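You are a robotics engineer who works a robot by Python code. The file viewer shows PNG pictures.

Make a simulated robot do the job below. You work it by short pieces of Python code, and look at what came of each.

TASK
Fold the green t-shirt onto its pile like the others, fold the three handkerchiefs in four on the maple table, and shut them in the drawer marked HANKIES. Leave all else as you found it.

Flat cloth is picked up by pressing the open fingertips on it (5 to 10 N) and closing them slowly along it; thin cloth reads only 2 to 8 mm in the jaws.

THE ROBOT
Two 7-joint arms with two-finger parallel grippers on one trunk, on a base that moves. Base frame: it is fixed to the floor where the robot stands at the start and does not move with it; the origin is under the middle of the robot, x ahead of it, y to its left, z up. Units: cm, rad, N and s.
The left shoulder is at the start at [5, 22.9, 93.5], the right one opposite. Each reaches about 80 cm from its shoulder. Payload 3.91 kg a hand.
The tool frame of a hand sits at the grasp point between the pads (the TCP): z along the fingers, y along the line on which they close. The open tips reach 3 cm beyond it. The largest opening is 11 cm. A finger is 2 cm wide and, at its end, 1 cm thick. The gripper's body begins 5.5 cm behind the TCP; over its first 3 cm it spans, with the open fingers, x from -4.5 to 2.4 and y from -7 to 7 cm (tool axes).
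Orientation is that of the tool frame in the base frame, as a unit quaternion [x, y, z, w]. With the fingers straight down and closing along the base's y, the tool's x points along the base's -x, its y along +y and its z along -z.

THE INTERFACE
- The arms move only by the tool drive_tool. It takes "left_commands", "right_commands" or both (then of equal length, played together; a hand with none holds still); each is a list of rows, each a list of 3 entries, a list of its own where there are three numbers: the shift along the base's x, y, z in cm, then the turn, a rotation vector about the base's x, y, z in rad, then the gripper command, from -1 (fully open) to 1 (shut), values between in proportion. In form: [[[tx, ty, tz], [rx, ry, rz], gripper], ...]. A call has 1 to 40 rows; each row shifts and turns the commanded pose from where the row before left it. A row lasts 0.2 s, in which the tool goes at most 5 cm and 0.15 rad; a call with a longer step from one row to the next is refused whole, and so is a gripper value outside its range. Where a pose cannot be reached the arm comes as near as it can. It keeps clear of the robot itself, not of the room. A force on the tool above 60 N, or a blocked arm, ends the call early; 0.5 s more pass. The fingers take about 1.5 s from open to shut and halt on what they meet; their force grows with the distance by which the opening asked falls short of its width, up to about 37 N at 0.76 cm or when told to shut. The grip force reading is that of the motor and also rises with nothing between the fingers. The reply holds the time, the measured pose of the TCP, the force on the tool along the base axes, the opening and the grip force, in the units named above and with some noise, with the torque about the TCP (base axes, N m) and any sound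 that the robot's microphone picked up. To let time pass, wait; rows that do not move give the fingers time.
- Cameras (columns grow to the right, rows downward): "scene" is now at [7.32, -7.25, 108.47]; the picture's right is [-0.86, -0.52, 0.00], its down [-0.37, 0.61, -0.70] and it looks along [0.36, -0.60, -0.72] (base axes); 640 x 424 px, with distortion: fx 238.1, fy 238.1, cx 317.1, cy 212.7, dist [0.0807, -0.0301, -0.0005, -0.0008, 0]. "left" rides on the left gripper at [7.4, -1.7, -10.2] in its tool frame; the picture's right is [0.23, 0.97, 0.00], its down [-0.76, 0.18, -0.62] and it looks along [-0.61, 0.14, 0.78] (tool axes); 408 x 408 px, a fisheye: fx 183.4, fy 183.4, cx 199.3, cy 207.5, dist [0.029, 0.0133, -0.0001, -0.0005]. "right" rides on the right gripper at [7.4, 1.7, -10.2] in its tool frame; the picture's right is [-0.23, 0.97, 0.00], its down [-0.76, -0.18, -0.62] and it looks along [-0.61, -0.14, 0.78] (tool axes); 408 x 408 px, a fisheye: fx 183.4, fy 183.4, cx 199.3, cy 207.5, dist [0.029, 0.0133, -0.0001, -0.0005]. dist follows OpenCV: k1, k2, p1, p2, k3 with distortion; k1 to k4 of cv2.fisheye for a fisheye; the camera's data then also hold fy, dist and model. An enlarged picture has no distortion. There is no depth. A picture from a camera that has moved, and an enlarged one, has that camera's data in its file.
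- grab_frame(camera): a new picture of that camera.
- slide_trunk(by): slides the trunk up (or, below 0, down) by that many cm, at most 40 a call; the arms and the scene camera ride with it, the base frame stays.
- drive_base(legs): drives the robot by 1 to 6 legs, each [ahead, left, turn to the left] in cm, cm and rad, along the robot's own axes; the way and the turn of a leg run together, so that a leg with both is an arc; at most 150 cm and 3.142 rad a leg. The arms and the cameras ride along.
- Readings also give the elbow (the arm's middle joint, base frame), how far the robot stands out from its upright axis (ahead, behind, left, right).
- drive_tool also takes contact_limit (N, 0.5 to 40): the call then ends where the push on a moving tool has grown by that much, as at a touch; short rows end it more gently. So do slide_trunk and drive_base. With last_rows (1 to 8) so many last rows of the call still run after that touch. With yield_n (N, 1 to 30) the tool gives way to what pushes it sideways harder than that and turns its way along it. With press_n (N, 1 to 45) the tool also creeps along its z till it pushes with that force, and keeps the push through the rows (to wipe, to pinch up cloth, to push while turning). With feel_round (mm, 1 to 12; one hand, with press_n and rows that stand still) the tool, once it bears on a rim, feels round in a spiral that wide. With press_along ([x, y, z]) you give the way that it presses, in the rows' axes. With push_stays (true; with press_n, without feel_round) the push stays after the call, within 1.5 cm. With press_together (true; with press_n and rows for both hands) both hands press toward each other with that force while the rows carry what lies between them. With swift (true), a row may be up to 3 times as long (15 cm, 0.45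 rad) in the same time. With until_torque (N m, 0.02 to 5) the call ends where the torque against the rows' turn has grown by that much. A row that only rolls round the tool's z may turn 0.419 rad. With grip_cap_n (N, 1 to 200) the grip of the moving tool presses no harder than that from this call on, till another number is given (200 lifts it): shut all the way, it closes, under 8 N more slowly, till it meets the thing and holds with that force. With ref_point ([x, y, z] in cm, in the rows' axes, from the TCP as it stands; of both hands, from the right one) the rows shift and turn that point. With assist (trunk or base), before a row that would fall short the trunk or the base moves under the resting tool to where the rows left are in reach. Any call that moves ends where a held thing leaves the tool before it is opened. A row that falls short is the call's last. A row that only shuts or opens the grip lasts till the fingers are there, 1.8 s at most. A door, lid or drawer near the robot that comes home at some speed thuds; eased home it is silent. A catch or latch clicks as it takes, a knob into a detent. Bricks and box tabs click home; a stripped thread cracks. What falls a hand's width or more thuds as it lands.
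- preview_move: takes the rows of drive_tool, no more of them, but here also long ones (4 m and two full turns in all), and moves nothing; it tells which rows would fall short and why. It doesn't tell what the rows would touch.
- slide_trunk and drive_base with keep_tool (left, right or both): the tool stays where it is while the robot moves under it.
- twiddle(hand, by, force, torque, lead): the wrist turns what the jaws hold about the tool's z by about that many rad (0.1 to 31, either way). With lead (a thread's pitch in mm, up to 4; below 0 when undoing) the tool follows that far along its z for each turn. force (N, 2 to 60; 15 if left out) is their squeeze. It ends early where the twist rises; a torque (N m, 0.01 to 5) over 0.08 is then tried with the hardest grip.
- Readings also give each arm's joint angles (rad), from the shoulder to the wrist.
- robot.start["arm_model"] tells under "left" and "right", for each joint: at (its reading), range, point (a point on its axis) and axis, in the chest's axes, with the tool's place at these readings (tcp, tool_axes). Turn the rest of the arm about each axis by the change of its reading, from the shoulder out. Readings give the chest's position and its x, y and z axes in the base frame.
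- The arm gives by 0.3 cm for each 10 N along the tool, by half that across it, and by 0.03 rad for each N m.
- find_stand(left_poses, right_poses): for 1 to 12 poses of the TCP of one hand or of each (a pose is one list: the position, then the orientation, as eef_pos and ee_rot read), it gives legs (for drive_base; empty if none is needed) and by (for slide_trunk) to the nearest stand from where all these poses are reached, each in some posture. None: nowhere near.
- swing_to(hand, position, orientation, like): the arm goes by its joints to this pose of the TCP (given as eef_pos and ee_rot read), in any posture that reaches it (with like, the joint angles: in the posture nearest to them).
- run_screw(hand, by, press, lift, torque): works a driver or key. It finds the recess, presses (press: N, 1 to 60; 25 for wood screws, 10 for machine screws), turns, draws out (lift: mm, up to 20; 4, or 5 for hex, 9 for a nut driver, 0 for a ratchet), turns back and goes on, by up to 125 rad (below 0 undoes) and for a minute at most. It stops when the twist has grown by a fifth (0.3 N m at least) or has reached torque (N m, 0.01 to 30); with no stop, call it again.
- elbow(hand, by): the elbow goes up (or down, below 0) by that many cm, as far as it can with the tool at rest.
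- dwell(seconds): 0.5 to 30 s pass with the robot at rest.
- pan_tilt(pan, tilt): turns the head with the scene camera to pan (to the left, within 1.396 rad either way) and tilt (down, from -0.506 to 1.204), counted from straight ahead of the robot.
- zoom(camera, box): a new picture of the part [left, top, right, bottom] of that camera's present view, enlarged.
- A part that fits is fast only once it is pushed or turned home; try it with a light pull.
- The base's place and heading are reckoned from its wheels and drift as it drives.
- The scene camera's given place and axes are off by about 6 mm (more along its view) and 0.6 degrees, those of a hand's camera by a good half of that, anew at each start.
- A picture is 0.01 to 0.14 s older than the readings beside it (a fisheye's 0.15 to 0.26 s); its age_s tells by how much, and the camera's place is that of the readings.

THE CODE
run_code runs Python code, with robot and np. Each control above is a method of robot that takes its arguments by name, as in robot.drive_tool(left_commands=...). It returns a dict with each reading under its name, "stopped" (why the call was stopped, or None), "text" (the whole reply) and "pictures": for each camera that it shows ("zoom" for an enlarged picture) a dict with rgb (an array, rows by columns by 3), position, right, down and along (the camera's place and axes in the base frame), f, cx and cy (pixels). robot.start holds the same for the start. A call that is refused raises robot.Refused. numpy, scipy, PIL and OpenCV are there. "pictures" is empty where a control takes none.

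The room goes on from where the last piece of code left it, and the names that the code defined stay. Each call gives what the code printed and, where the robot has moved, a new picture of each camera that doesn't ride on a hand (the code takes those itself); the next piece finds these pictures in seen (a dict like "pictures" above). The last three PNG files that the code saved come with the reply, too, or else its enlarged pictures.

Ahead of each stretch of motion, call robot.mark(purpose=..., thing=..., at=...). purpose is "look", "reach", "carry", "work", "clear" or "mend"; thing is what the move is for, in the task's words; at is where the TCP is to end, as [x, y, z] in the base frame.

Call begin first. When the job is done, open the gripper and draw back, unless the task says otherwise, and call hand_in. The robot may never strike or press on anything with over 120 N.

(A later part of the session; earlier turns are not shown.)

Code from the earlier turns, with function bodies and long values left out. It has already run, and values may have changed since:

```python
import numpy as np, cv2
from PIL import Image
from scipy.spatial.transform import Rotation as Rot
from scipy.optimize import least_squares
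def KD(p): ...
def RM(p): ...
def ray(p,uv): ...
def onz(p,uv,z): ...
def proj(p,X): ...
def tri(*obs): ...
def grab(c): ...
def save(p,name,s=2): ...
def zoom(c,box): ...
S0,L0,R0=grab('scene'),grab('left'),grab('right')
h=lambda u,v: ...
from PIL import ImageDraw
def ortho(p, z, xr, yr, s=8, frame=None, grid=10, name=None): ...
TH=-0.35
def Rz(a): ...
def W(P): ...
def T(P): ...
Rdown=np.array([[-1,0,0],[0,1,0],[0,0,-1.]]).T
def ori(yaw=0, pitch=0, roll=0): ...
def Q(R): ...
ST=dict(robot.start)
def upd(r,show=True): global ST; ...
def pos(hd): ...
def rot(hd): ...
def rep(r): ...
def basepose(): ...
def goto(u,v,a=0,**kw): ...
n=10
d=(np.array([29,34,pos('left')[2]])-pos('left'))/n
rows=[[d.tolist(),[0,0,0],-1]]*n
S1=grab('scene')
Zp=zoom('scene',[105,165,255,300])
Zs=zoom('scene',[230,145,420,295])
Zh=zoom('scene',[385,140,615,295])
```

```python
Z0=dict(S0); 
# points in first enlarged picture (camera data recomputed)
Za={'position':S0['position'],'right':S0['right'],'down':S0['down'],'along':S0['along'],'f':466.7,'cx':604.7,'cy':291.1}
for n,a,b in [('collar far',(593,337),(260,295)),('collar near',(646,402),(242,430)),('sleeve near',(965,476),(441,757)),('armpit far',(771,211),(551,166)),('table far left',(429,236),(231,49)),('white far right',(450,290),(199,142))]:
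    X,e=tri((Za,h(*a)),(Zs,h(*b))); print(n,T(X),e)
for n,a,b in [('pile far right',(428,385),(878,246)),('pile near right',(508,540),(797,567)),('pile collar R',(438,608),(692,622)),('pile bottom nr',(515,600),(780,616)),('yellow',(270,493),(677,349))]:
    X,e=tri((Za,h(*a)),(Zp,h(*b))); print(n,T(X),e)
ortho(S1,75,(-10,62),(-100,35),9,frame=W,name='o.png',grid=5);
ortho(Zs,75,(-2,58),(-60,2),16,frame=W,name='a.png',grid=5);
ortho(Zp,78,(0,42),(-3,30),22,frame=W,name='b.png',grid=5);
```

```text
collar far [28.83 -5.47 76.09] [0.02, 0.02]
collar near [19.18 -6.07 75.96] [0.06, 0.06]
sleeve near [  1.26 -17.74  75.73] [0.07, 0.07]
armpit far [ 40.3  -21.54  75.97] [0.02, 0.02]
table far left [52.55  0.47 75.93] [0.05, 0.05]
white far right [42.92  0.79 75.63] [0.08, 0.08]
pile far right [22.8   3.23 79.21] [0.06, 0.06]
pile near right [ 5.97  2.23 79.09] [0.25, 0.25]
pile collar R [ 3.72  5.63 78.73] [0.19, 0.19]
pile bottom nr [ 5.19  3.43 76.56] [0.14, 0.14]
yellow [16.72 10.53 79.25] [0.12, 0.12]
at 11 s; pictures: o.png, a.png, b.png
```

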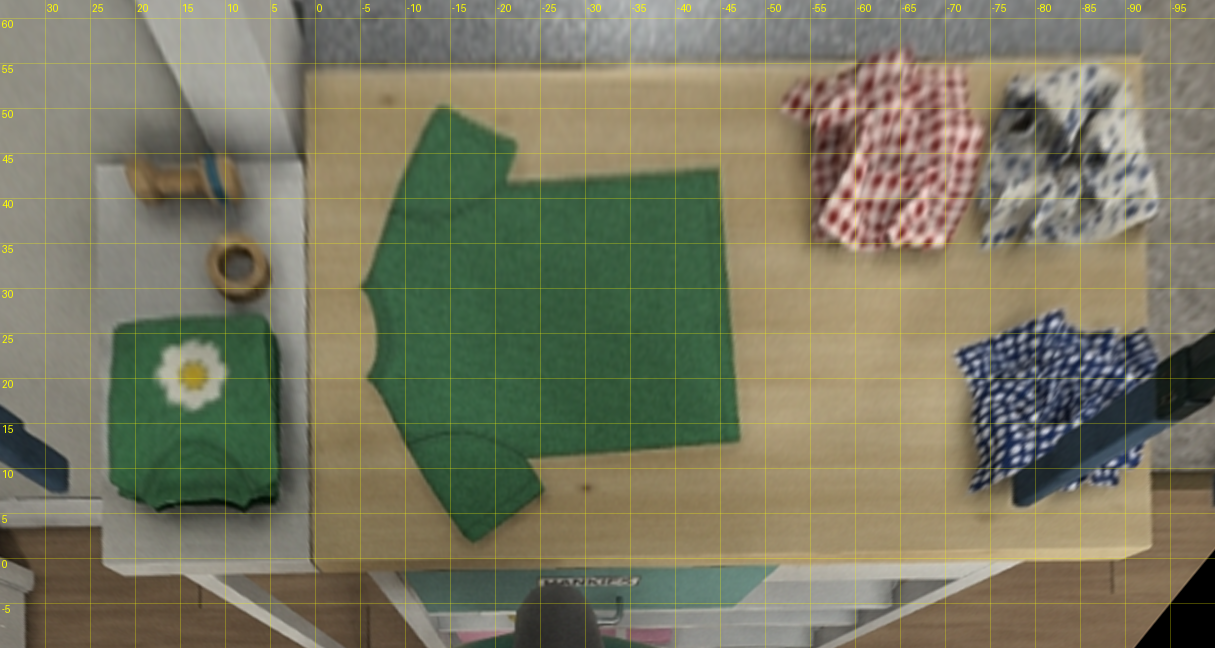

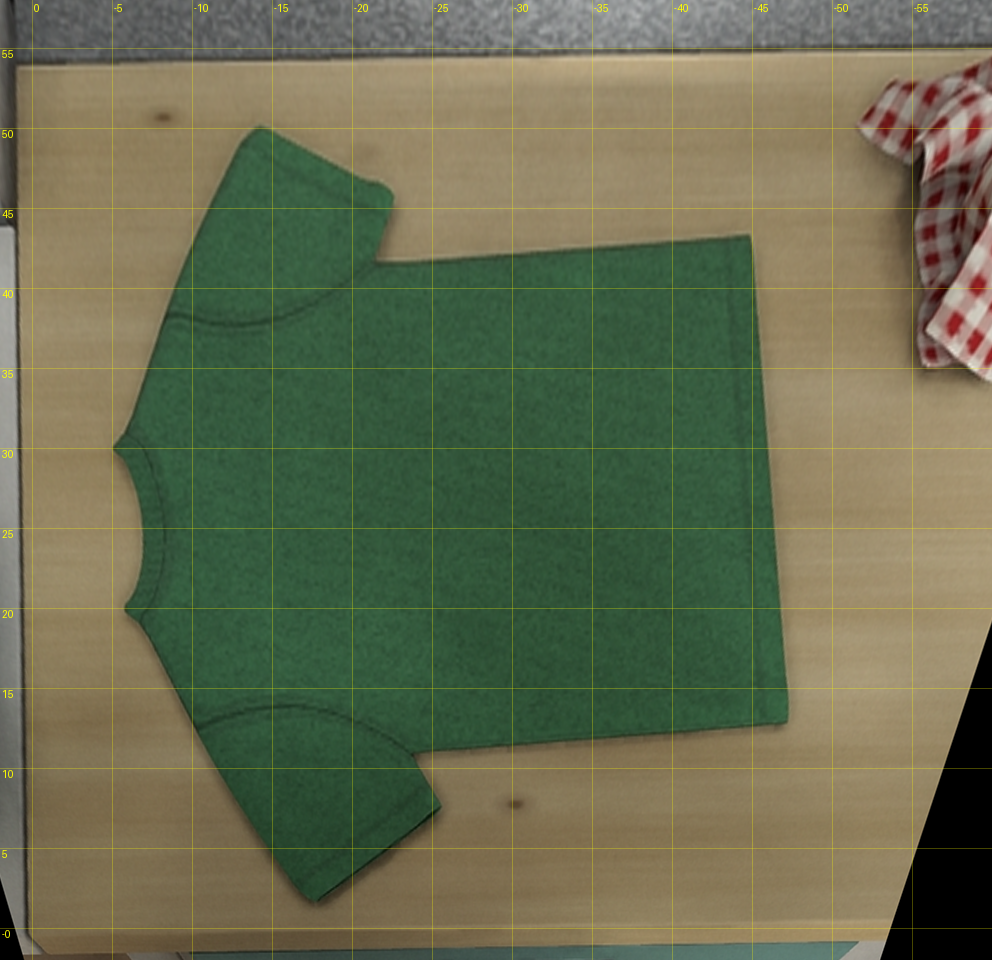

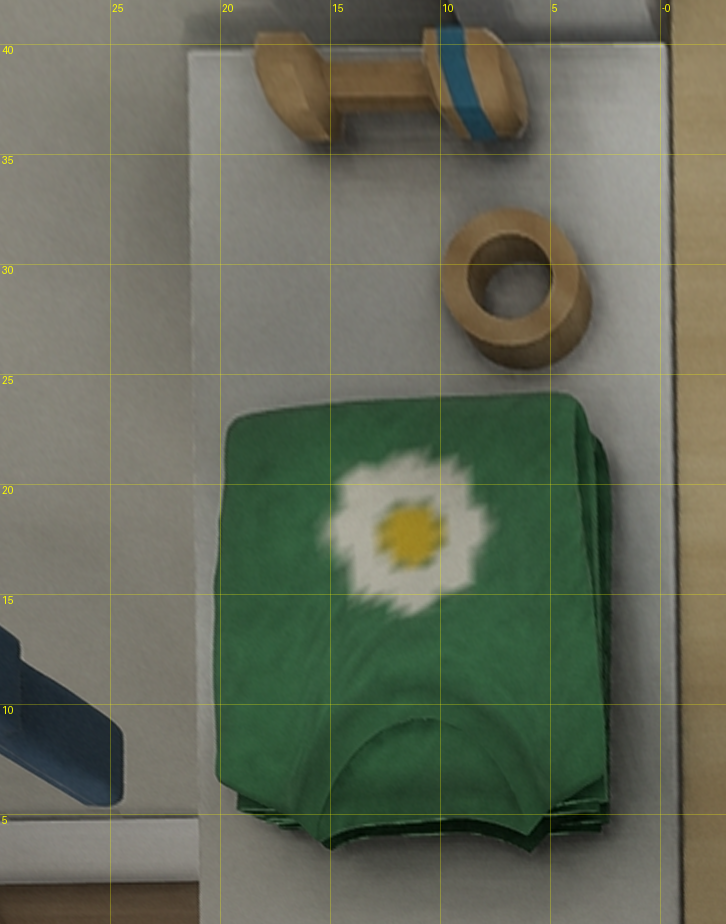

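```python
save(zoom('scene',[128,235,208,275]),'z1.png',2)
save(zoom('scene',[185,195,235,272]),'z2.png',2)
L1=grab('left'); save(L1,'z3.png',2.5)
```

```text
at 11 s; pictures: z1.png, z2.png, z3.png
```

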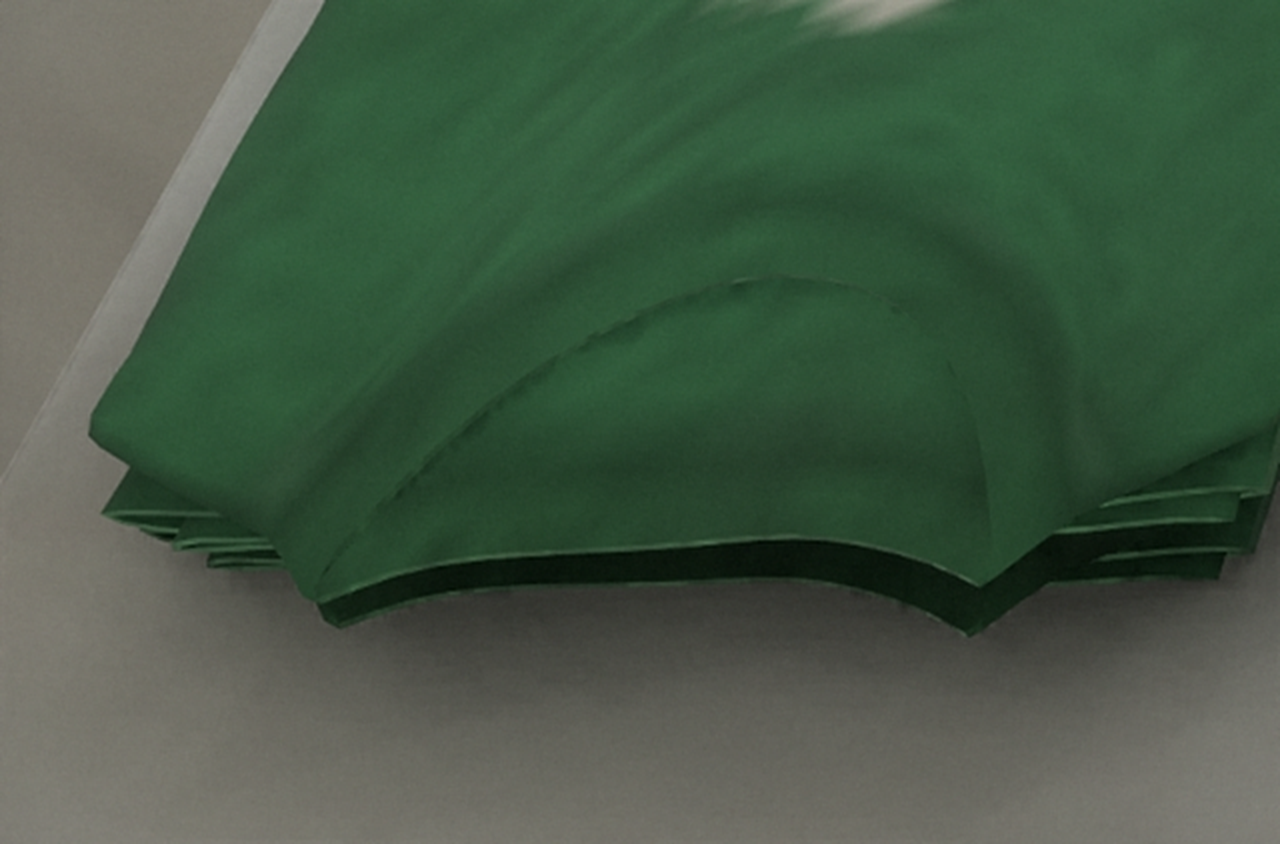

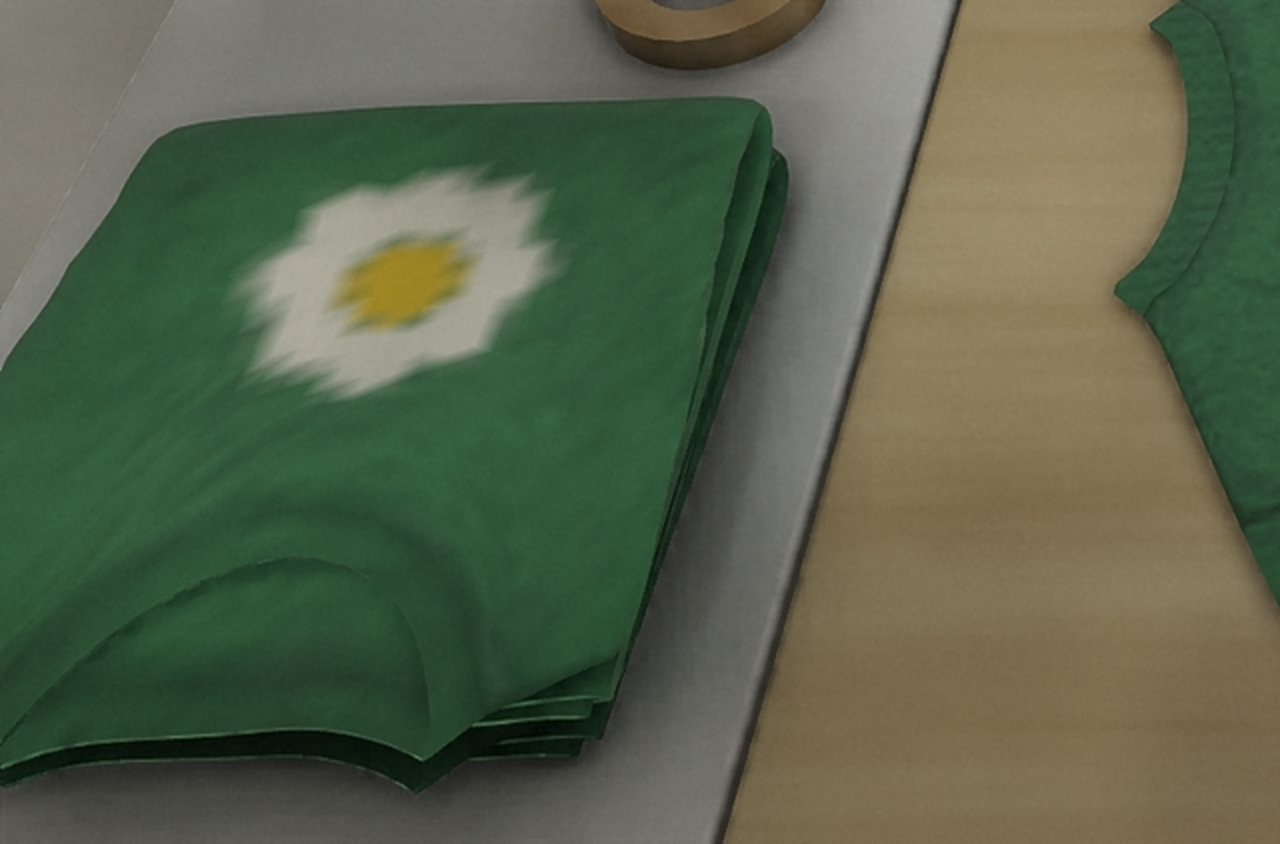

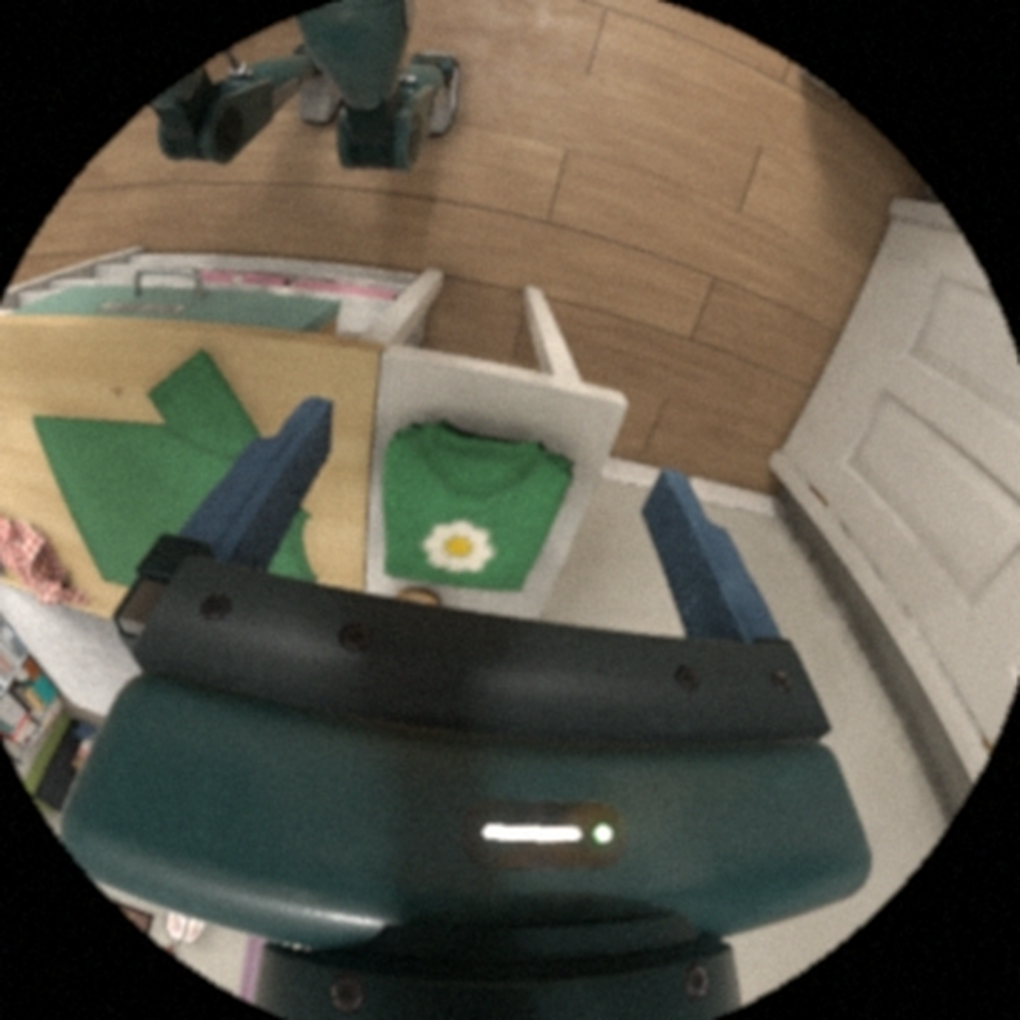

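```python
R1=grab('right'); save(R1,'z1.png',2.5)
AM=robot.start['arm_model']
def fk(hd,q):
    m=AM[hd]; Rm=np.eye(3); t=np.zeros(3); pts=[];axs=[]
    for i in range(7):
        a=np.array(m['axis'][i]);a=a/np.linalg.norm(a); p=np.array(m['point'][i])
        pts.append(Rm@p+t); axs.append(Rm@a)
        Ri=Rot.from_rotvec(a*(q[i]-m['at'][i])).as_matrix()
        t=Rm@(p-Ri@p)+t; Rm=Rm@Ri
    return Rm@np.array(m['tcp'])+t, Rm@np.array(m['tool_axes']).T, np.array(pts), np.array(axs)
def ik(hd,P,R,base,zc,q0=None,margin=0.05):
    # P table frame, R world; base=(u,v,a)
    Rb=Rz(TH+base[2]); Pc=(W(P)-W([base[0],base[1],zc]))@Rb; Rc=Rb.T@R
    rg=np.array(AM[hd]['range']); lo=rg[:,0]+margin; hi=rg[:,1]-margin
    q=np.clip(np.array(ST[hd+'_joint angles'] if q0 is None else q0,float),lo,hi)
    for it in range(150):
        p,Rm,pts,axs=fk(hd,q)
        e=np.r_[Pc-p,20*Rot.from_matrix(Rc@Rm.T).as_rotvec()]
        if np.linalg.norm(e)<0.05: break
        J=np.vstack([np.cross(axs,p-pts).T,20*axs.T])
        ee=e*min(1,6/np.linalg.norm(e))
        dq=J.T@np.linalg.solve(J@J.T+4*np.eye(6),ee)
        fr=~(((q<=lo+1e-6)&(dq<0))|((q>=hi-1e-6)&(dq>0)))
        J=J*fr; dq=J.T@np.linalg.solve(J@J.T+4*np.eye(6),ee)
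        q=np.clip(q+dq,lo,hi)
    return q,float(np.linalg.norm(e))
def tcp_of(tip,R): return np.array(tip,float)-3*(Rz(TH).T@R[:,2])
for ub in(-28,-25,-22):
  for zc in(105,115):
    out=[]
    for pitch in(0,.2,.4,.6,.8):
        R=ori(0,pitch); q,e=ik('left',tcp_of([46,-17.5,76],R),R,(ub,-28,0),zc); out.append((round(e,1),round(q[3],2)))
    print(ub,zc,out)
print(fk('left',ST['left_joint angles'])[0])
```

```text
-28 105 [(22.3, np.float64(0.14)), (4.9, np.float64(0.36)), (0.9, np.float64(0.13)), (0.0, np.float64(0.67)), (0.0, np.float64(0.93))]
-28 115 [(15.9, np.float64(0.26)), (21.3, np.float64(0.1)), (3.2, np.float64(0.08)), (0.4, np.float64(0.13)), (0.0, np.float64(0.59))]
-25 105 [(14.6, np.float64(0.13)), (1.6, np.float64(0.08)), (0.0, np.float64(0.61)), (0.0, np.float64(0.95)), (0.0, np.float64(1.14))]
-25 115 [(6.9, np.float64(0.08)), (3.2, np.float64(0.08)), (0.4, np.float64(0.13)), (0.0, np.float64(0.68)), (0.0, np.float64(0.88))]
-22 105 [(12.4, np.float64(0.11)), (0.0, np.float64(0.45)), (0.0, np.float64(0.92)), (0.0, np.float64(1.16)), (0.0, np.float64(1.32))]
-22 115 [(5.3, np.float64(0.37)), (1.0, np.float64(0.13)), (0.0, np.float64(0.68)), (0.0, np.float64(0.95)), (0.0, np.float64(1.09))]
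[ 29.05  34.   -11.15]
at 11 s; pictures: z1.png
```

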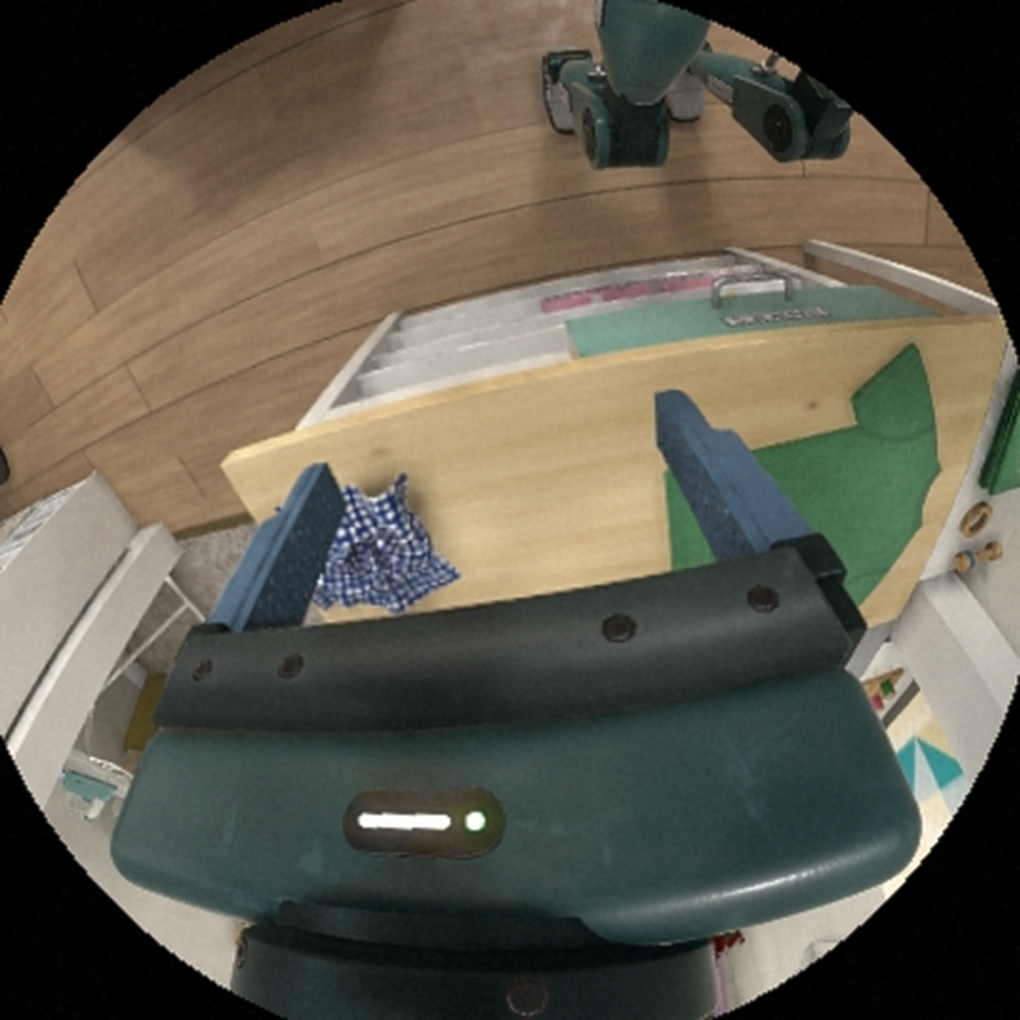

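```python
g=lambda u,v,s=2.5:((u+.5)/s-.5,(v+.5)/s-.5)
for n,a,b in [('left knee',(375,168),(812,160)),('right knee',(195,160),(630,167)),('handle L',(195,272),(785,276)),('handle R',(138,272),(716,281)),('sleeve tip',(204,350),(913,343)),('knot',(118,391),(813,405)),('hem near',(33,417),(665,472))]:
    X,e=tri((L1,g(*a)),(R1,g(*b))); print(n,T(X),e)
for n,a,b,c in [('sleeve tip',(204,350),(913,343),(441,757)),('knot',(118,391),(813,405),(720,634)),('hem near',(33,417),(665,472),(1061,544))]:
    print(n,T(tri((L1,g(*a)),(Zs,h(*c)))[0]),T(tri((R1,g(*b)),(Zs,h(*c)))[0]), T(onz(Zs,h(*c),75.5)))
for u in (32,34,36,38,40,42,44):
    r=robot.find_stand(left_poses=[W([u,-10,79]).tolist()+Q(ori(0,0))],right_poses=[W([u,-45,79]).tolist()+Q(ori(0,0))]); print(u,r['text'].replace('\n',' '))
```

```text
left knee [-17.65 -10.11  45.82] [0.33, 0.33]
right knee [-17.5  -38.87  45.58] [0.32, 0.32]
handle L [ -3.55 -26.37  63.2 ] [0.24, 0.24]
handle R [ -3.39 -35.36  63.12] [0.4, 0.4]
sleeve tip [  1.11 -17.14  75.86] [0.3, 0.3]
knot [  7.14 -29.64  75.49] [0.26, 0.26]
hem near [ 12.32 -46.38  75.58] [0.33, 0.33]
sleeve tip [  1.66 -17.71  75.03] [  0.66 -17.91  76.54] [[  1.32 -17.76  75.5 ]]
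knot [  7.69 -30.2   75.05] [  6.78 -30.08  76.11] [[  7.42 -30.15  75.5 ]]
hem near [ 12.88 -47.18  75.12] [ 11.66 -46.61  76.31] [[ 12.47 -47.    75.5 ]]
32 legs: [[7.5, 0.0, 0.0]] by: -20.0
34 legs: None by: None
36 legs: None by: None
38 legs: None by: None
40 legs: None by: None
42 legs: None by: None
44 legs: None by: None
at 11 s; pictures: scene
```

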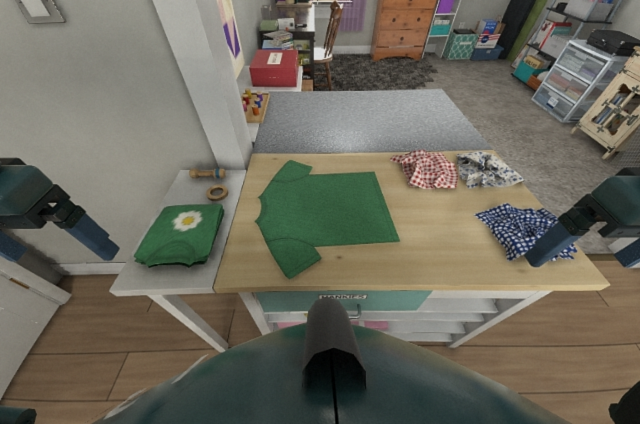

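```python
ZT=75.4
px=dict(colF=(260,295),colN=(242,430),shF=(340,199),shN=(309,549),tipF=(447,83),lowF=(570,122),pitF=(551,166),hemF=(920,149),hemN=(1061,544),pitN=(583,576),lowN=(621,637),tipN=(441,757))
SP={k:T(onz(Zs,h(*v),75.7))[0] for k,v in px.items()}
c0=(SP['colF']+SP['colN'])/2; c1=(SP['hemF']+SP['hemN'])/2
ea=(c1-c0)/np.linalg.norm(c1-c0); eb=np.cross([0,0,1],ea)
print(c0,c1,ea,eb,np.linalg.norm(c1-c0))
for k,v in SP.items(): print(k,v,np.array([(v-c0)@ea,(v-c0)@eb]))
def SH(a,b,z): p=c0+a*ea+b*eb; p[2]=z; return p
yawS=np.arctan2(eb[1],eb[0]); print(yawS)
PP={k:T(onz(Zp,h(*v),79.0))[0] for k,v in dict(farL=(535,262),farR=(880,246),nearL=(358,563),nearR=(799,567),colL=(441,626),colR=(692,622),midL=(440,410),midR=(845,410)).items()}
for k,v in PP.items(): print(k,v)
def ori(yaw=0,pitch=0,roll=0,spin=0):
    return Rz(TH)@Rz(yaw)@Rot.from_rotvec([0,-pitch,0]).as_matrix()@Rot.from_rotvec([roll,0,0]).as_matrix()@Rz(spin)@Rdown
for zc in (104,108,112):
  print(zc)
  for hd,a,b,p in [('left',10,21,.3),('right',37,13.7,.3),('left',10,-4,.7),('right',37,3,.7),('left',10,-21,.4),('right',37,-13.7,.4),('left',10,4,-.3),('right',37,-3,-.3)]:
    R=ori(yawS,p); q,e=ik(hd,tcp_of(SH(a,b,75.6),R),R,(-25,-27,0),zc); print('  ',hd,a,b,p,round(e,1),q)
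```

```text
[24.29 -5.68 75.7 ] [ 27.34 -45.84  75.7 ] [ 0.08 -1.    0.  ] [ 1.    0.08 -0.  ] 40.2776421269331
colF [29.23 -5.32 75.7 ] [0.02 4.96]
colN [19.35 -6.04 75.7 ] [-0.02 -4.96]
shF [37.47 -8.8  75.7 ] [ 4.11 12.91]
shN [ 11.94 -10.57  75.7 ] [  3.95 -12.68]
tipF [ 49.14 -14.41  75.7 ] [10.59 24.12]
lowF [ 45.01 -22.65  75.7 ] [18.49 19.38]
pitF [ 40.62 -21.53  75.7 ] [17.05 15.08]
hemF [ 42.34 -44.76  75.7 ] [40.34 15.04]
hemN [ 12.33 -46.92  75.7 ] [ 40.22 -15.04]
pitN [ 10.44 -23.81  75.7 ] [ 17.03 -15.18]
lowN [  7.13 -25.58  75.7 ] [ 18.55 -18.61]
tipN [  1.22 -17.79  75.7 ] [ 10.33 -23.92]
0.0757535164349116
farL [21.99 18.92 79.  ]
farR [23.05  3.32 79.  ]
nearL [ 6.   19.18 79.  ]
nearR [ 5.87  1.93 79.  ]
colL [ 3.27 14.69 79.  ]
colR [ 3.46  5.26 79.  ]
midL [13.47 19.4  79.  ]
midR [13.52  2.28 79.  ]
104
   left 10 21 0.3 0.0 [ 1.42 -0.01 -1.44  0.34  1.27 -1.2   0.45]
   right 37 13.7 0.3 0.0 [ 1.12  0.24 -0.87  1.01 -2.39  1.5  -2.69]
   left 10 -4 0.7 0.0 [ 1.25  0.64 -1.66  2.17  0.5  -1.55  1.67]
   right 37 3 0.7 0.0 [ 0.7   0.6  -0.86  1.92 -2.73  1.41 -2.3 ]
   left 10 -21 0.4 1.4 [ 1.3   0.5  -1.73  2.46  0.88 -1.78  2.03]
   right 37 -13.7 0.4 0.0 [ 0.61  0.77 -0.87  2.37 -2.46  1.77 -2.08]
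   left 10 4 -0.3 0.0 [ 1.41  0.24 -1.5   0.87  1.62 -1.72  0.72]
   right 37 -3 -0.3 0.0 [ 1.16  0.41 -1.11  1.26 -1.82  1.95 -2.44]
108
   left 10 21 0.3 0.3 [ 1.37 -0.11 -1.43  0.13  1.28 -1.1   0.35]
   right 37 13.7 0.3 0.0 [ 1.06  0.22 -0.87  0.96 -2.43  1.42 -2.71]
   left 10 -4 0.7 0.0 [ 1.16  0.63 -1.7   2.11  0.39 -1.49  1.69]
   right 37 3 0.7 0.0 [ 0.63  0.59 -0.88  1.86 -2.8   1.31 -2.29]
   left 10 -21 0.4 0.0 [ 1.18  0.56 -1.8   2.46  0.66 -1.74  1.99]
   right 37 -13.7 0.4 0.0 [ 0.5   0.77 -0.89  2.31 -2.58  1.68 -2.12]
   left 10 4 -0.3 0.0 [ 1.35  0.21 -1.52  0.81  1.6  -1.66  0.68]
   right 37 -3 -0.3 0.0 [ 1.05  0.37 -1.02  1.21 -1.97  1.93 -2.5 ]
112
   left 10 21 0.3 0.9 [ 1.3  -0.1  -1.44  0.13  1.27 -1.02  0.36]
   right 37 13.7 0.3 0.0 [ 1.02  0.2  -0.88  0.88 -2.46  1.33 -2.73]
   left 10 -4 0.7 0.0 [ 1.08  0.61 -1.72  2.03  0.3  -1.43  1.7 ]
   right 37 3 0.7 0.0 [ 0.69  0.64 -1.07  1.78 -2.81  1.18 -2.16]
   left 10 -21 0.4 0.0 [ 1.06  0.57 -1.84  2.38  0.51 -1.69  1.95]
   right 37 -13.7 0.4 0.0 [ 0.39  0.75 -0.88  2.24 -2.69  1.58 -2.16]
   left 10 4 -0.3 0.0 [ 1.29  0.17 -1.54  0.71  1.57 -1.6   0.62]
   right 37 -3 -0.3 0.0 [ 0.97  0.33 -0.97  1.15 -2.07  1.89 -2.57]
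at 11 s; pictures: none, as the robot has not moved
```

```python
from scipy.spatial.transform import Slerp
def gcmd(op): return float(np.clip(1-2*op/11.,-1,1))
OP={'left':11.,'right':11.}
def tip(hd): return T(pos(hd)+3*rot(hd)[:,2])
def cur(hd): return (tip(hd),rot(hd),OP[hd])
def seg(A,B,n,ease=False):
    sl=Slerp([0,1],Rot.from_matrix([A[1],B[1]])); out=[]
    for i in range(1,n+1):
        s=i/n
        if ease: s=0.5*s+0.5*(3*s*s-2*s**3)
        out.append((np.array(A[0])*(1-s)+np.array(B[0])*s, sl(s).as_matrix(), A[2]*(1-s)+B[2]*s))
    return out
def bez(A,C,B,n,ease=True):
    # A,B poses; C list of control points (tip positions)
    out=seg(A,B,n,ease); res=[]
    for i,(p,R,o) in enumerate(out):
        s=(i+1)/n
        if ease: s=0.5*s+0.5*(3*s*s-2*s**3)
        P=[np.array(A[0],float)]+[np.array(c,float) for c in C]+[np.array(B[0],float)]
        while len(P)>1: P=[a*(1-s)+b*s for a,b in zip(P[:-1],P[1:])]
        res.append((P[0],R,o))
    return res
def torows(hd,path,start=None):
    p,R=(pos(hd),rot(hd)) if start is None else (W(start[0])-3*start[1][:,2],start[1])
    rows=[]
    for tp,Rn,op in path:
        pn=W(tp)-3*Rn[:,2]
        rows.append([(pn-p).tolist(),Rot.from_matrix(Rn@R.T).as_rotvec().tolist(),gcmd(op)]); p,R=pn,Rn
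    return rows
def run(left=None,right=None,check=True,show=True,starts=None,**kw):
    a={}; starts=starts or {}
    if left is not None: a['left_commands']=torows('left',left,starts.get('left'))
    if right is not None: a['right_commands']=torows('right',right,starts.get('right'))
    for k,rows in a.items():
        ms=max(np.linalg.norm(r[0]) for r in rows); mr=max(np.linalg.norm(r[1]) for r in rows)
        if (ms>5 or mr>0.15) and not kw.get('swift'): raise Exception(f'{k} step too long {ms} {mr}')
    if check:
        t=robot.preview_move(**a)['text']
        if 'every row is in reach' not in t or 'short' in t:
            print('PREVIEW',t)
            if check!='warn': raise Exception('not in reach')
    r=robot.drive_tool(**a,**kw)
    if left is not None: OP['left']=left[-1][2]
    if right is not None: OP['right']=right[-1][2]
    upd(r,False)
    if show: rep(r)
    return r
def rep(r):
    s=f"t={r.get('time')} stop={r.get('stopped')} "
    for hd in('left','right'):
        s+=f"| {hd[0]} tip{tip(hd)} F={np.array(ST[hd+'_contact_force'])@Rz(TH)} gap={ST[hd+'_finger_gap']} gf={ST[hd+'_grip_force']} "
    print(s)
    known=('time','left_','right_','trunk travel','robot x','stands out','chest','head pan','left joints allow','right joints allow')
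    ex=[l for l in r['text'].split('\n') if not l.startswith(known)]
    if ex: print('   >>',ex)
def mark(purpose,thing,P): robot.mark(purpose=purpose,thing=thing,at=[round(float(x),1) for x in W(P)])
def overlay(p,pts,name,s=2.5,crop=None):
    I=Image.fromarray(p['rgb']).resize((int(p['rgb'].shape[1]*s),int(p['rgb'].shape[0]*s)),Image.LANCZOS); d=ImageDraw.Draw(I)
    for u,v in proj(p,W(np.array(pts))):
        u=(u+.5)*s;v=(v+.5)*s; d.ellipse([u-3,v-3,u+3,v+3],outline=(255,0,0))
    if crop: I=I.crop(crop)
    I.save(name)
mark('reach','green t-shirt, far sleeve and hem',SH(11,21.6,82))
r=goto(-24,-27)
r=upd(robot.slide_trunk(by=-6)); print(ST['stands out'],ST['chest position'])
Rg=ori(yawS,0.4)
gl=(SH(11,21.6,79),Rg,4.0); gr=(SH(37.2,14.0,79),Rg,4.0)
pl=bez(cur('left'),[[25,-10,95]],gl,16); pr=bez(cur('right'),[[25,-48,95]],gr,16)
r=run(pl,pr); print(ST['left_elbow'],ST['right_elbow'],ST['left_joint angles'],ST['right_joint angles'])
Lh,Rh=grab('left'),grab('right')
overlay(Lh,list(SP.values()),'a.png');overlay(Rh,list(SP.values()),'b.png')
```

```text
t=16.4 stop=stopped in leg 1: the robot was blocked (the scanner: something stands in the base's way); the commanded pose is now the measured one | l tip[  3.72   7.06 101.22] F=[0.32 0.01 0.  ] gap=10.99 gf=0.0 | r tip[  3.49 -61.52 100.33] F=[ 0.16 -0.15 -0.3 ] gap=10.99 gf=0.1 
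   >> ['stops so far: 1', "stopped in leg 1: the robot was blocked (the scanner: something stands in the base's way); the commanded pose is now the measured one"]
base (array([-25.2 , -27.33]), 0.0040000000000000036) [34.0, 30.0, 60.0, 60.0]
t=17.7 stop=None | l tip[ 3.7   7.07 95.29] F=[ 0.15  0.16 -0.1 ] gap=10.99 gf=0.0 | r tip[  3.49 -61.51  94.33] F=[ 0.16 -0.15 -0.4 ] gap=10.99 gf=0.1 
   >> ['stops so far: 1']
[34.0, 30.0, 60.0, 60.0] [11.63, -34.23, 109.35]
PREVIEW right hand would fall short: row 11, 12, 13, 14, 15, 16 (row 11: joint 1, 2 at its end (1 is at the shoulder); short by 0.4 cm and 0.0 rad; another posture of the arm reaches the last pose; with assist the robot looks for a place from which the rows are in reach)
Traceback (most recent call last):
  File "code13", line 70, in <module>
    r=run(pl,pr); print(ST['left_elbow'],ST['right_elbow'],ST['left_joint angles'],ST['right_joint angles'])
  File "code13", line 42, in run
    if check!='warn': raise Exception('not in reach')
                      ^^^^^^^^^^^^^^^^^^^^^^^^^^^^^^^
Exception: not in reach
at 18 s; pictures: scene
```

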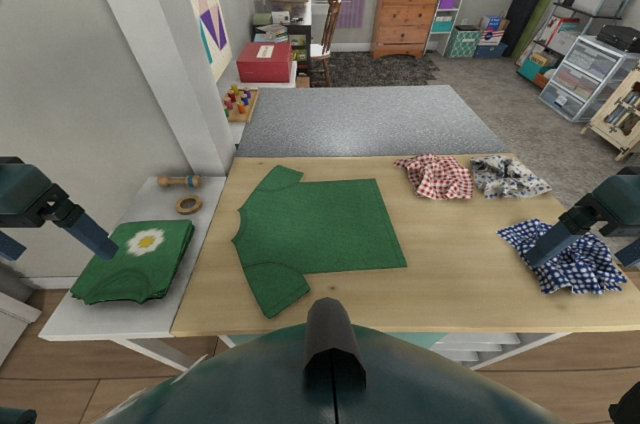

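```python
S2=grab('scene'); print(T(S2['position']))
Zs2=zoom('scene',[210,155,430,325]); 
ortho(Zs2,75.7,(-2,58),(-60,2),16,frame=W,name='a.png',grid=5);
I=Image.open('a.png'); d=ImageDraw.Draw(I)
for v in SP.values():
    x=(2-v[1])*16;y=(58-v[0])*16; d.ellipse([x-3,y-3,x+3,y+3],outline=(255,0,0))
I.save('a.png')
for C in ([[10,-60,84],[25,-50,88]],[[25,-62,90]],[[10,-45,90]],[[15,-50,82]]):
    pr=bez(cur('right'),C,gr,16); print(C,robot.preview_move(right_commands=torows('right',pr))['text'])
print(ST['right_joint angles'],ST['left_joint angles'])
```

```text
[-14.02 -26.96 123.93]
[[10, -60, 84], [25, -50, 88]] every row is in reach
[[25, -62, 90]] right hand would fall short: row 12, 13, 14, 15, 16 (row 12: joint 1, 2 at its end (1 is at the shoulder); short by 1.2 cm and 0.0 rad; another posture of the arm reaches the last pose; with assist the robot looks for a place from which the rows are in reach)
[[10, -45, 90]] right hand would fall short: row 12, 13, 14, 15, 16 (row 12: joint 1, 2 at its end (1 is at the shoulder); short by 1.7 cm and 0.017 rad; another posture of the arm reaches the last pose; with assist the robot looks for a place from which the rows are in reach)
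[[15, -50, 82]] right hand would fall short: row 12, 13, 14, 15, 16 (row 12: joint 1, 2 at its end (1 is at the shoulder); short by 3.1 cm and 0.017 rad; another posture of the arm reaches the last pose; with assist the robot looks for a place from which the rows are in reach)
[0.368, 1.681, -0.131, 2.347, -1.326, 1.674, -2.382] [1.58, 1.543, -1.258, 2.332, 1.801, -1.805, 0.819]
at 18 s; pictures: scene, a.png
```

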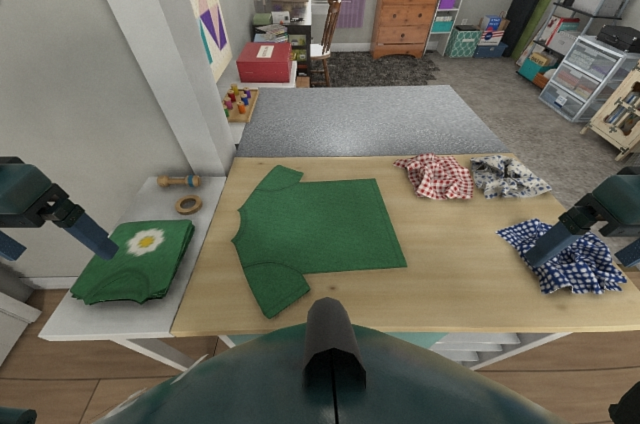

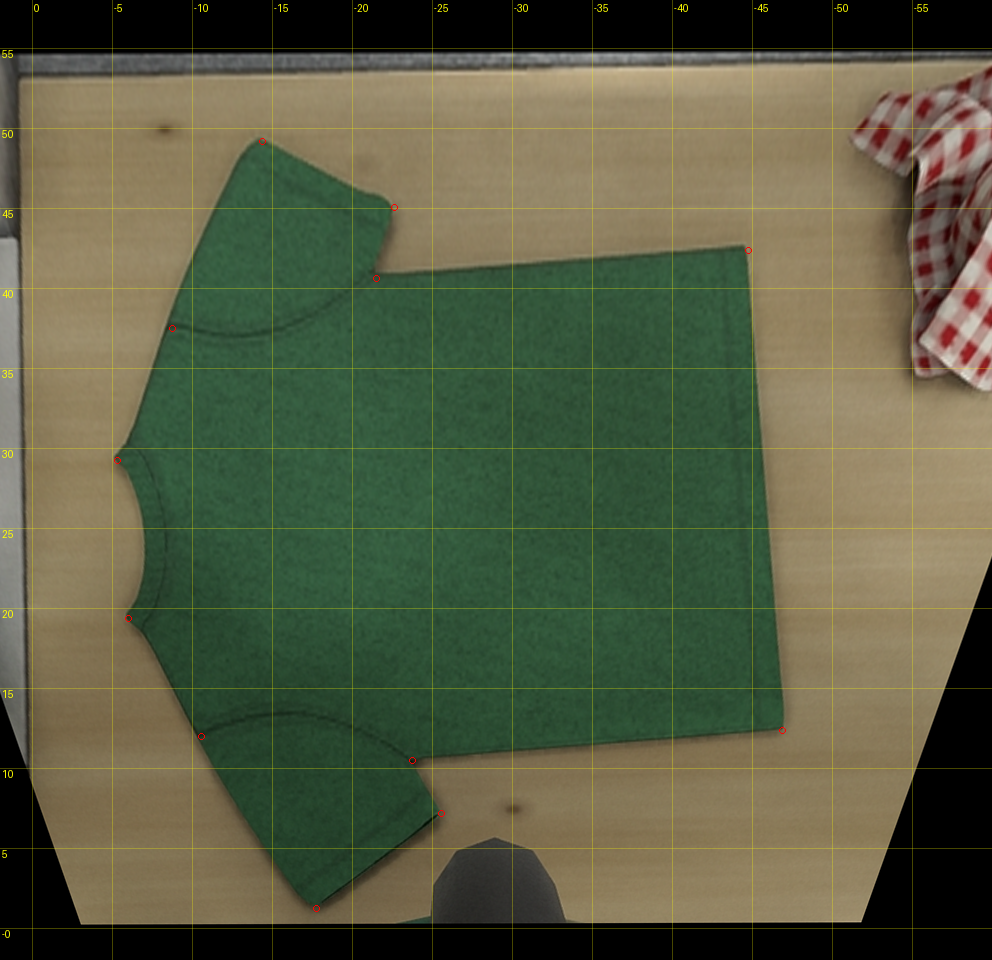

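```python
Rg=ori(yawS,0.42)
gl=(SH(11,21.6,78.5),Rg,4.0); gr=(SH(37.2,14.0,78.5),Rg,4.0)
mark('reach','green t-shirt, far sleeve and hem',gl[0])
pl=bez(cur('left'),[[20,-5,92],[38,-14,86]],gl,16); pr=bez(cur('right'),[[10,-60,84],[25,-50,88]],gr,16)
r=run(pl,pr); print(ST['left_elbow'],ST['right_elbow'],ST['left_joint angles'],ST['right_joint angles'],ST['chest position'])
Lh,Rh=grab('left'),grab('right')
overlay(Lh,list(SP.values()),'a.png');overlay(Rh,list(SP.values()),'b.png')
```

```text
t=21.5 stop=None | l tip[ 46.67 -14.95  78.44] F=[ 0.2  -0.25  0.1 ] gap=3.93 gf=0.1 | r tip[ 41.06 -41.69  78.51] F=[ 1.11 -0.13 -0.5 ] gap=3.96 gf=0.0 
   >> ['stops so far: 1']
[52.6, -25.09, 103.0] [30.8, -74.3, 95.61] [1.358, 0.052, -1.457, 0.511, 1.14, -1.079, 0.611] [1.059, 0.325, -0.962, 1.127, -2.416, 1.344, -2.595] [11.64, -34.23, 109.3]
at 22 s; pictures: scene, a.png, b.png
```

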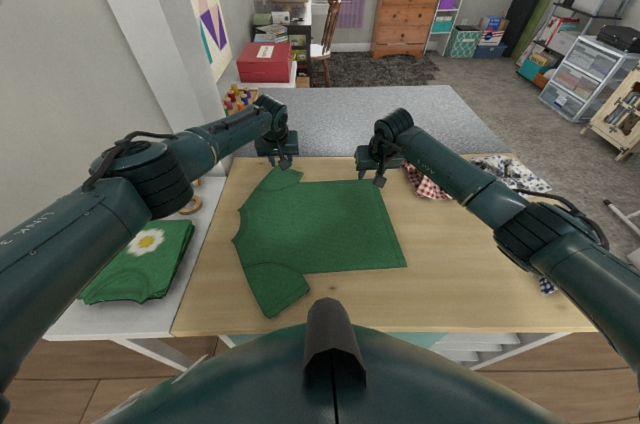

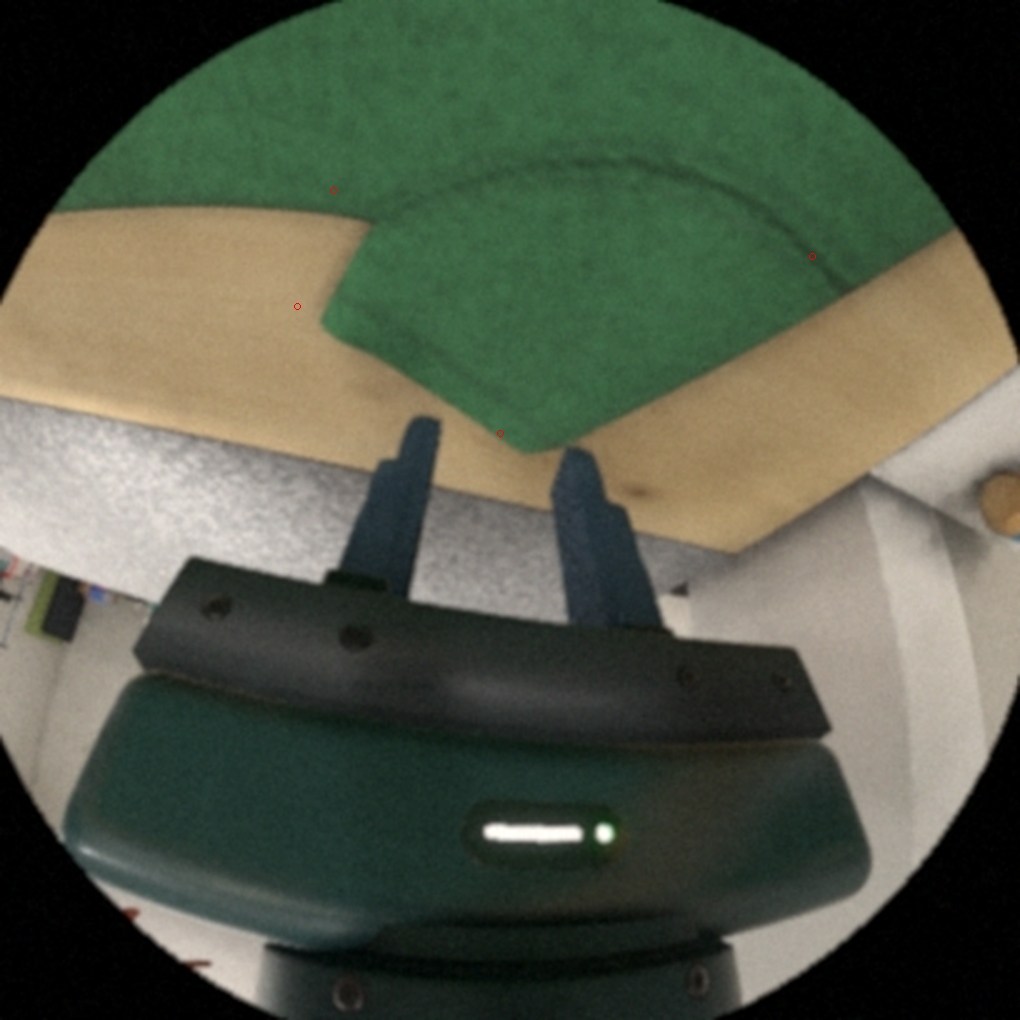

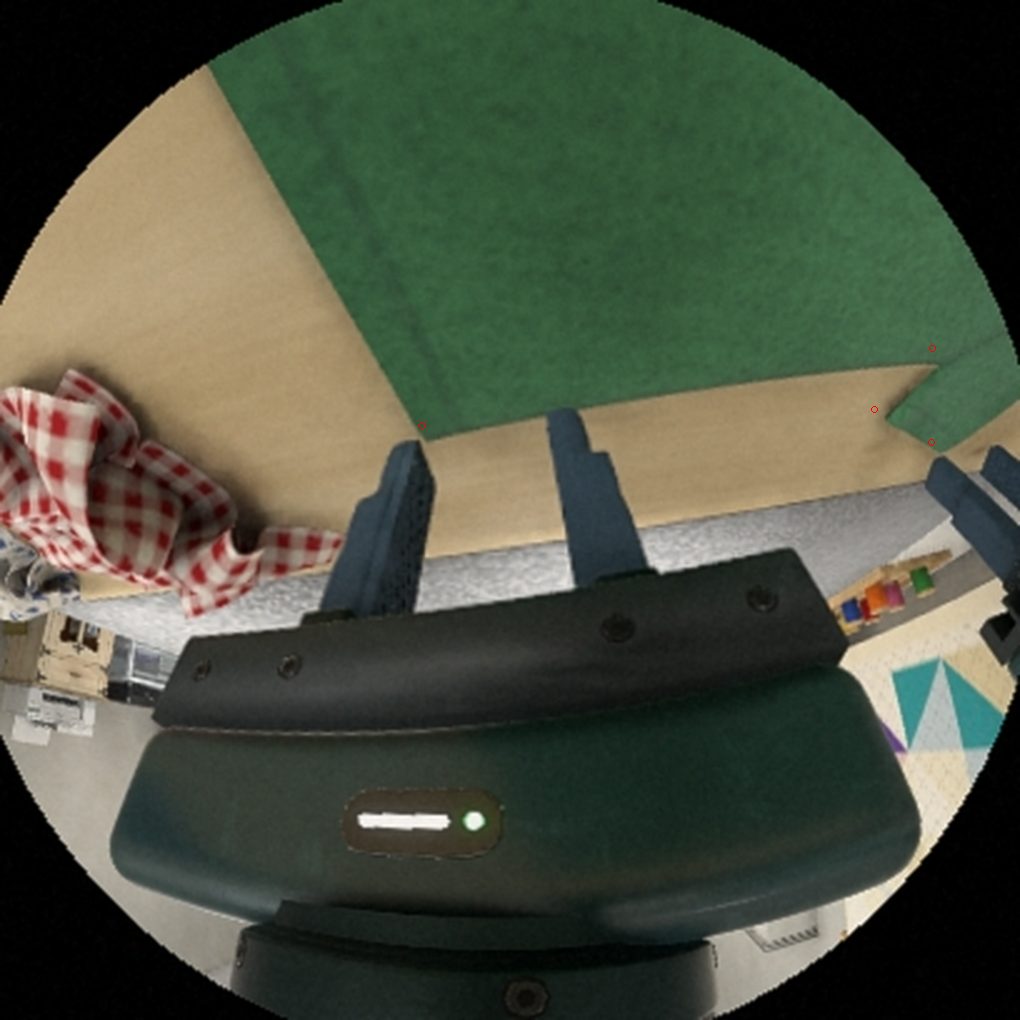

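```python
def fitoff(p,obs):
    X=np.array([o[0] for o in obs]); uv=np.array([o[1] for o in obs])
    f=lambda d:(proj(p,W(X+d))-uv).ravel()
    s=least_squares(f,np.zeros(3)); return s.x,np.abs(s.fun).max()
print(fitoff(Lh,[(SP['pitF'],g(374,221)),(SP['lowF'],g(322,322)),(SP['tipF'],g(528,454)),(SP['shF'],g(849,292))]))
print(fitoff(Rh,[(SP['hemF'],g(426,441)),(SP['pitF'],g(940,365)),(SP['lowF'],g(888,420)),(SP['tipF'],g(941,453))]))
for z in (75.7,76.2):
  print(z,T(onz(Lh,[g(374,221),g(322,322),g(528,454),g(849,292)],z)), T(onz(Rh,[g(426,441),g(940,365)],z)))
print(SP['pitF'],SP['lowF'],SP['tipF'],SP['shF'],SP['hemF'])
# where are the fingertips in the hand pictures
for hd,p,n in (('left',Lh,'a.png'),('right',Rh,'b.png')):
    R=rot(hd); t=pos(hd)+3*R[:,2]
    pts=[T(t+sx*R[:,0]+sy*R[:,1]) for sx in(-1,1) for sy in(-2,2,-3,3)]
    overlay(p,pts,n,s=5,crop=(600,650,1400,1150))
```

```text
(array([0.14, 1.3 , 0.67]), np.float64(3.082607764276034))
(array([0.01, 0.19, 0.87]), np.float64(1.6805499021173205))
75.7 [[ 41.35 -20.31  75.7 ]
 [ 45.52 -21.75  75.7 ]
 [ 50.08 -12.86  75.7 ]
 [ 37.73  -6.85  75.7 ]] [[ 43.37 -44.88  75.7 ]
 [ 41.78 -19.94  75.7 ]]
76.2 [[ 41.07 -20.19  76.2 ]
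 [ 45.06 -21.57  76.2 ]
 [ 49.43 -13.06  76.2 ]
 [ 37.6   -7.31  76.2 ]] [[ 42.75 -44.71  76.2 ]
 [ 41.23 -20.83  76.2 ]]
[ 40.62 -21.53  75.7 ] [ 45.01 -22.65  75.7 ] [ 49.14 -14.41  75.7 ] [37.47 -8.8  75.7 ] [ 42.34 -44.76  75.7 ]
at 22 s; pictures: a.png, b.png
```

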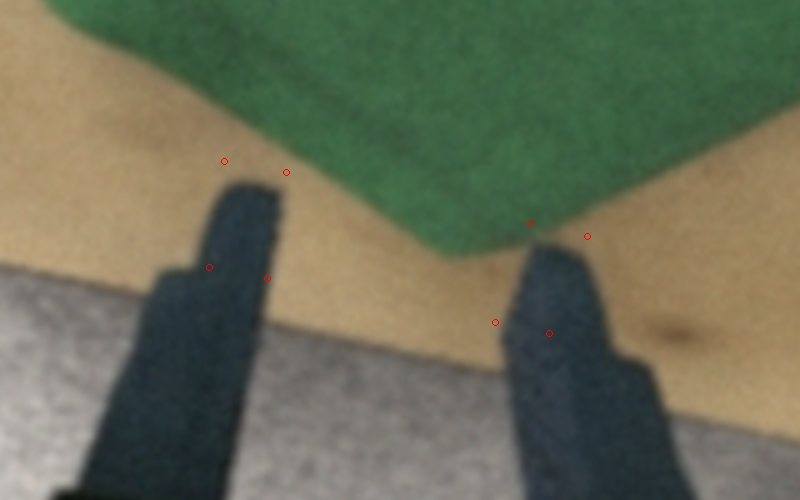

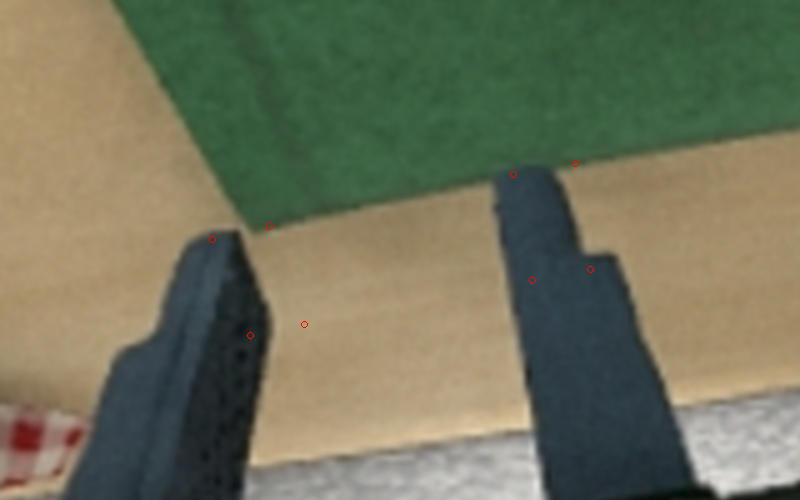

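```python
_grab=grab
def grab(c):
    p=dict(robot.grab_frame(camera=c)['pictures'][c])
    if c=='left': p['cx']+=3;p['cy']+=2.5
    if c=='right': p['cx']-=5;p['cy']-=2
    return p
OFF={'left':np.array([0,1.0,0]),'right':np.array([0.1,0.5,0])}
mark('reach','green t-shirt, far sleeve and hem',SH(11,21.6,79)+OFF['left'])
gl=(SH(11,21.6,77.2)+OFF['left'],Rg,4.0); gr=(SH(37.2,14.0,77.2)+OFF['right'],Rg,4.0)
pl=seg(cur('left'),gl,2); pr=seg(cur('right'),gr,2)
r=run(pl,pr)
z0=[[0,0,0],[0,0,0],gcmd(4)]
r=upd(robot.drive_tool(left_commands=[z0]*5,right_commands=[z0]*5,press_n=7,press_along=[0,0,-1]))
Lh,Rh=grab('left'),grab('right'); save(np.hstack([Lh['rgb'],Rh['rgb']]),'a.png',1.8)
```

```text
t=22.4 stop=None | l tip[ 46.64 -14.14  77.25] F=[ 0.16 -0.15  0.  ] gap=3.93 gf=0.0 | r tip[ 41.16 -41.24  77.19] F=[ 0.7  -0.17 -0.4 ] gap=3.96 gf=0.0 
   >> ['stops so far: 1']
t=23.7 stop=None | l tip[ 46.65 -14.03  76.47] F=[-1.17  1.17  7.9 ] gap=3.89 gf=0.0 | r tip[ 41.2  -41.22  76.92] F=[ 0.84 -0.55  6.  ] gap=3.96 gf=0.5 
   >> ['stops so far: 1']
at 24 s; pictures: scene, a.png
```

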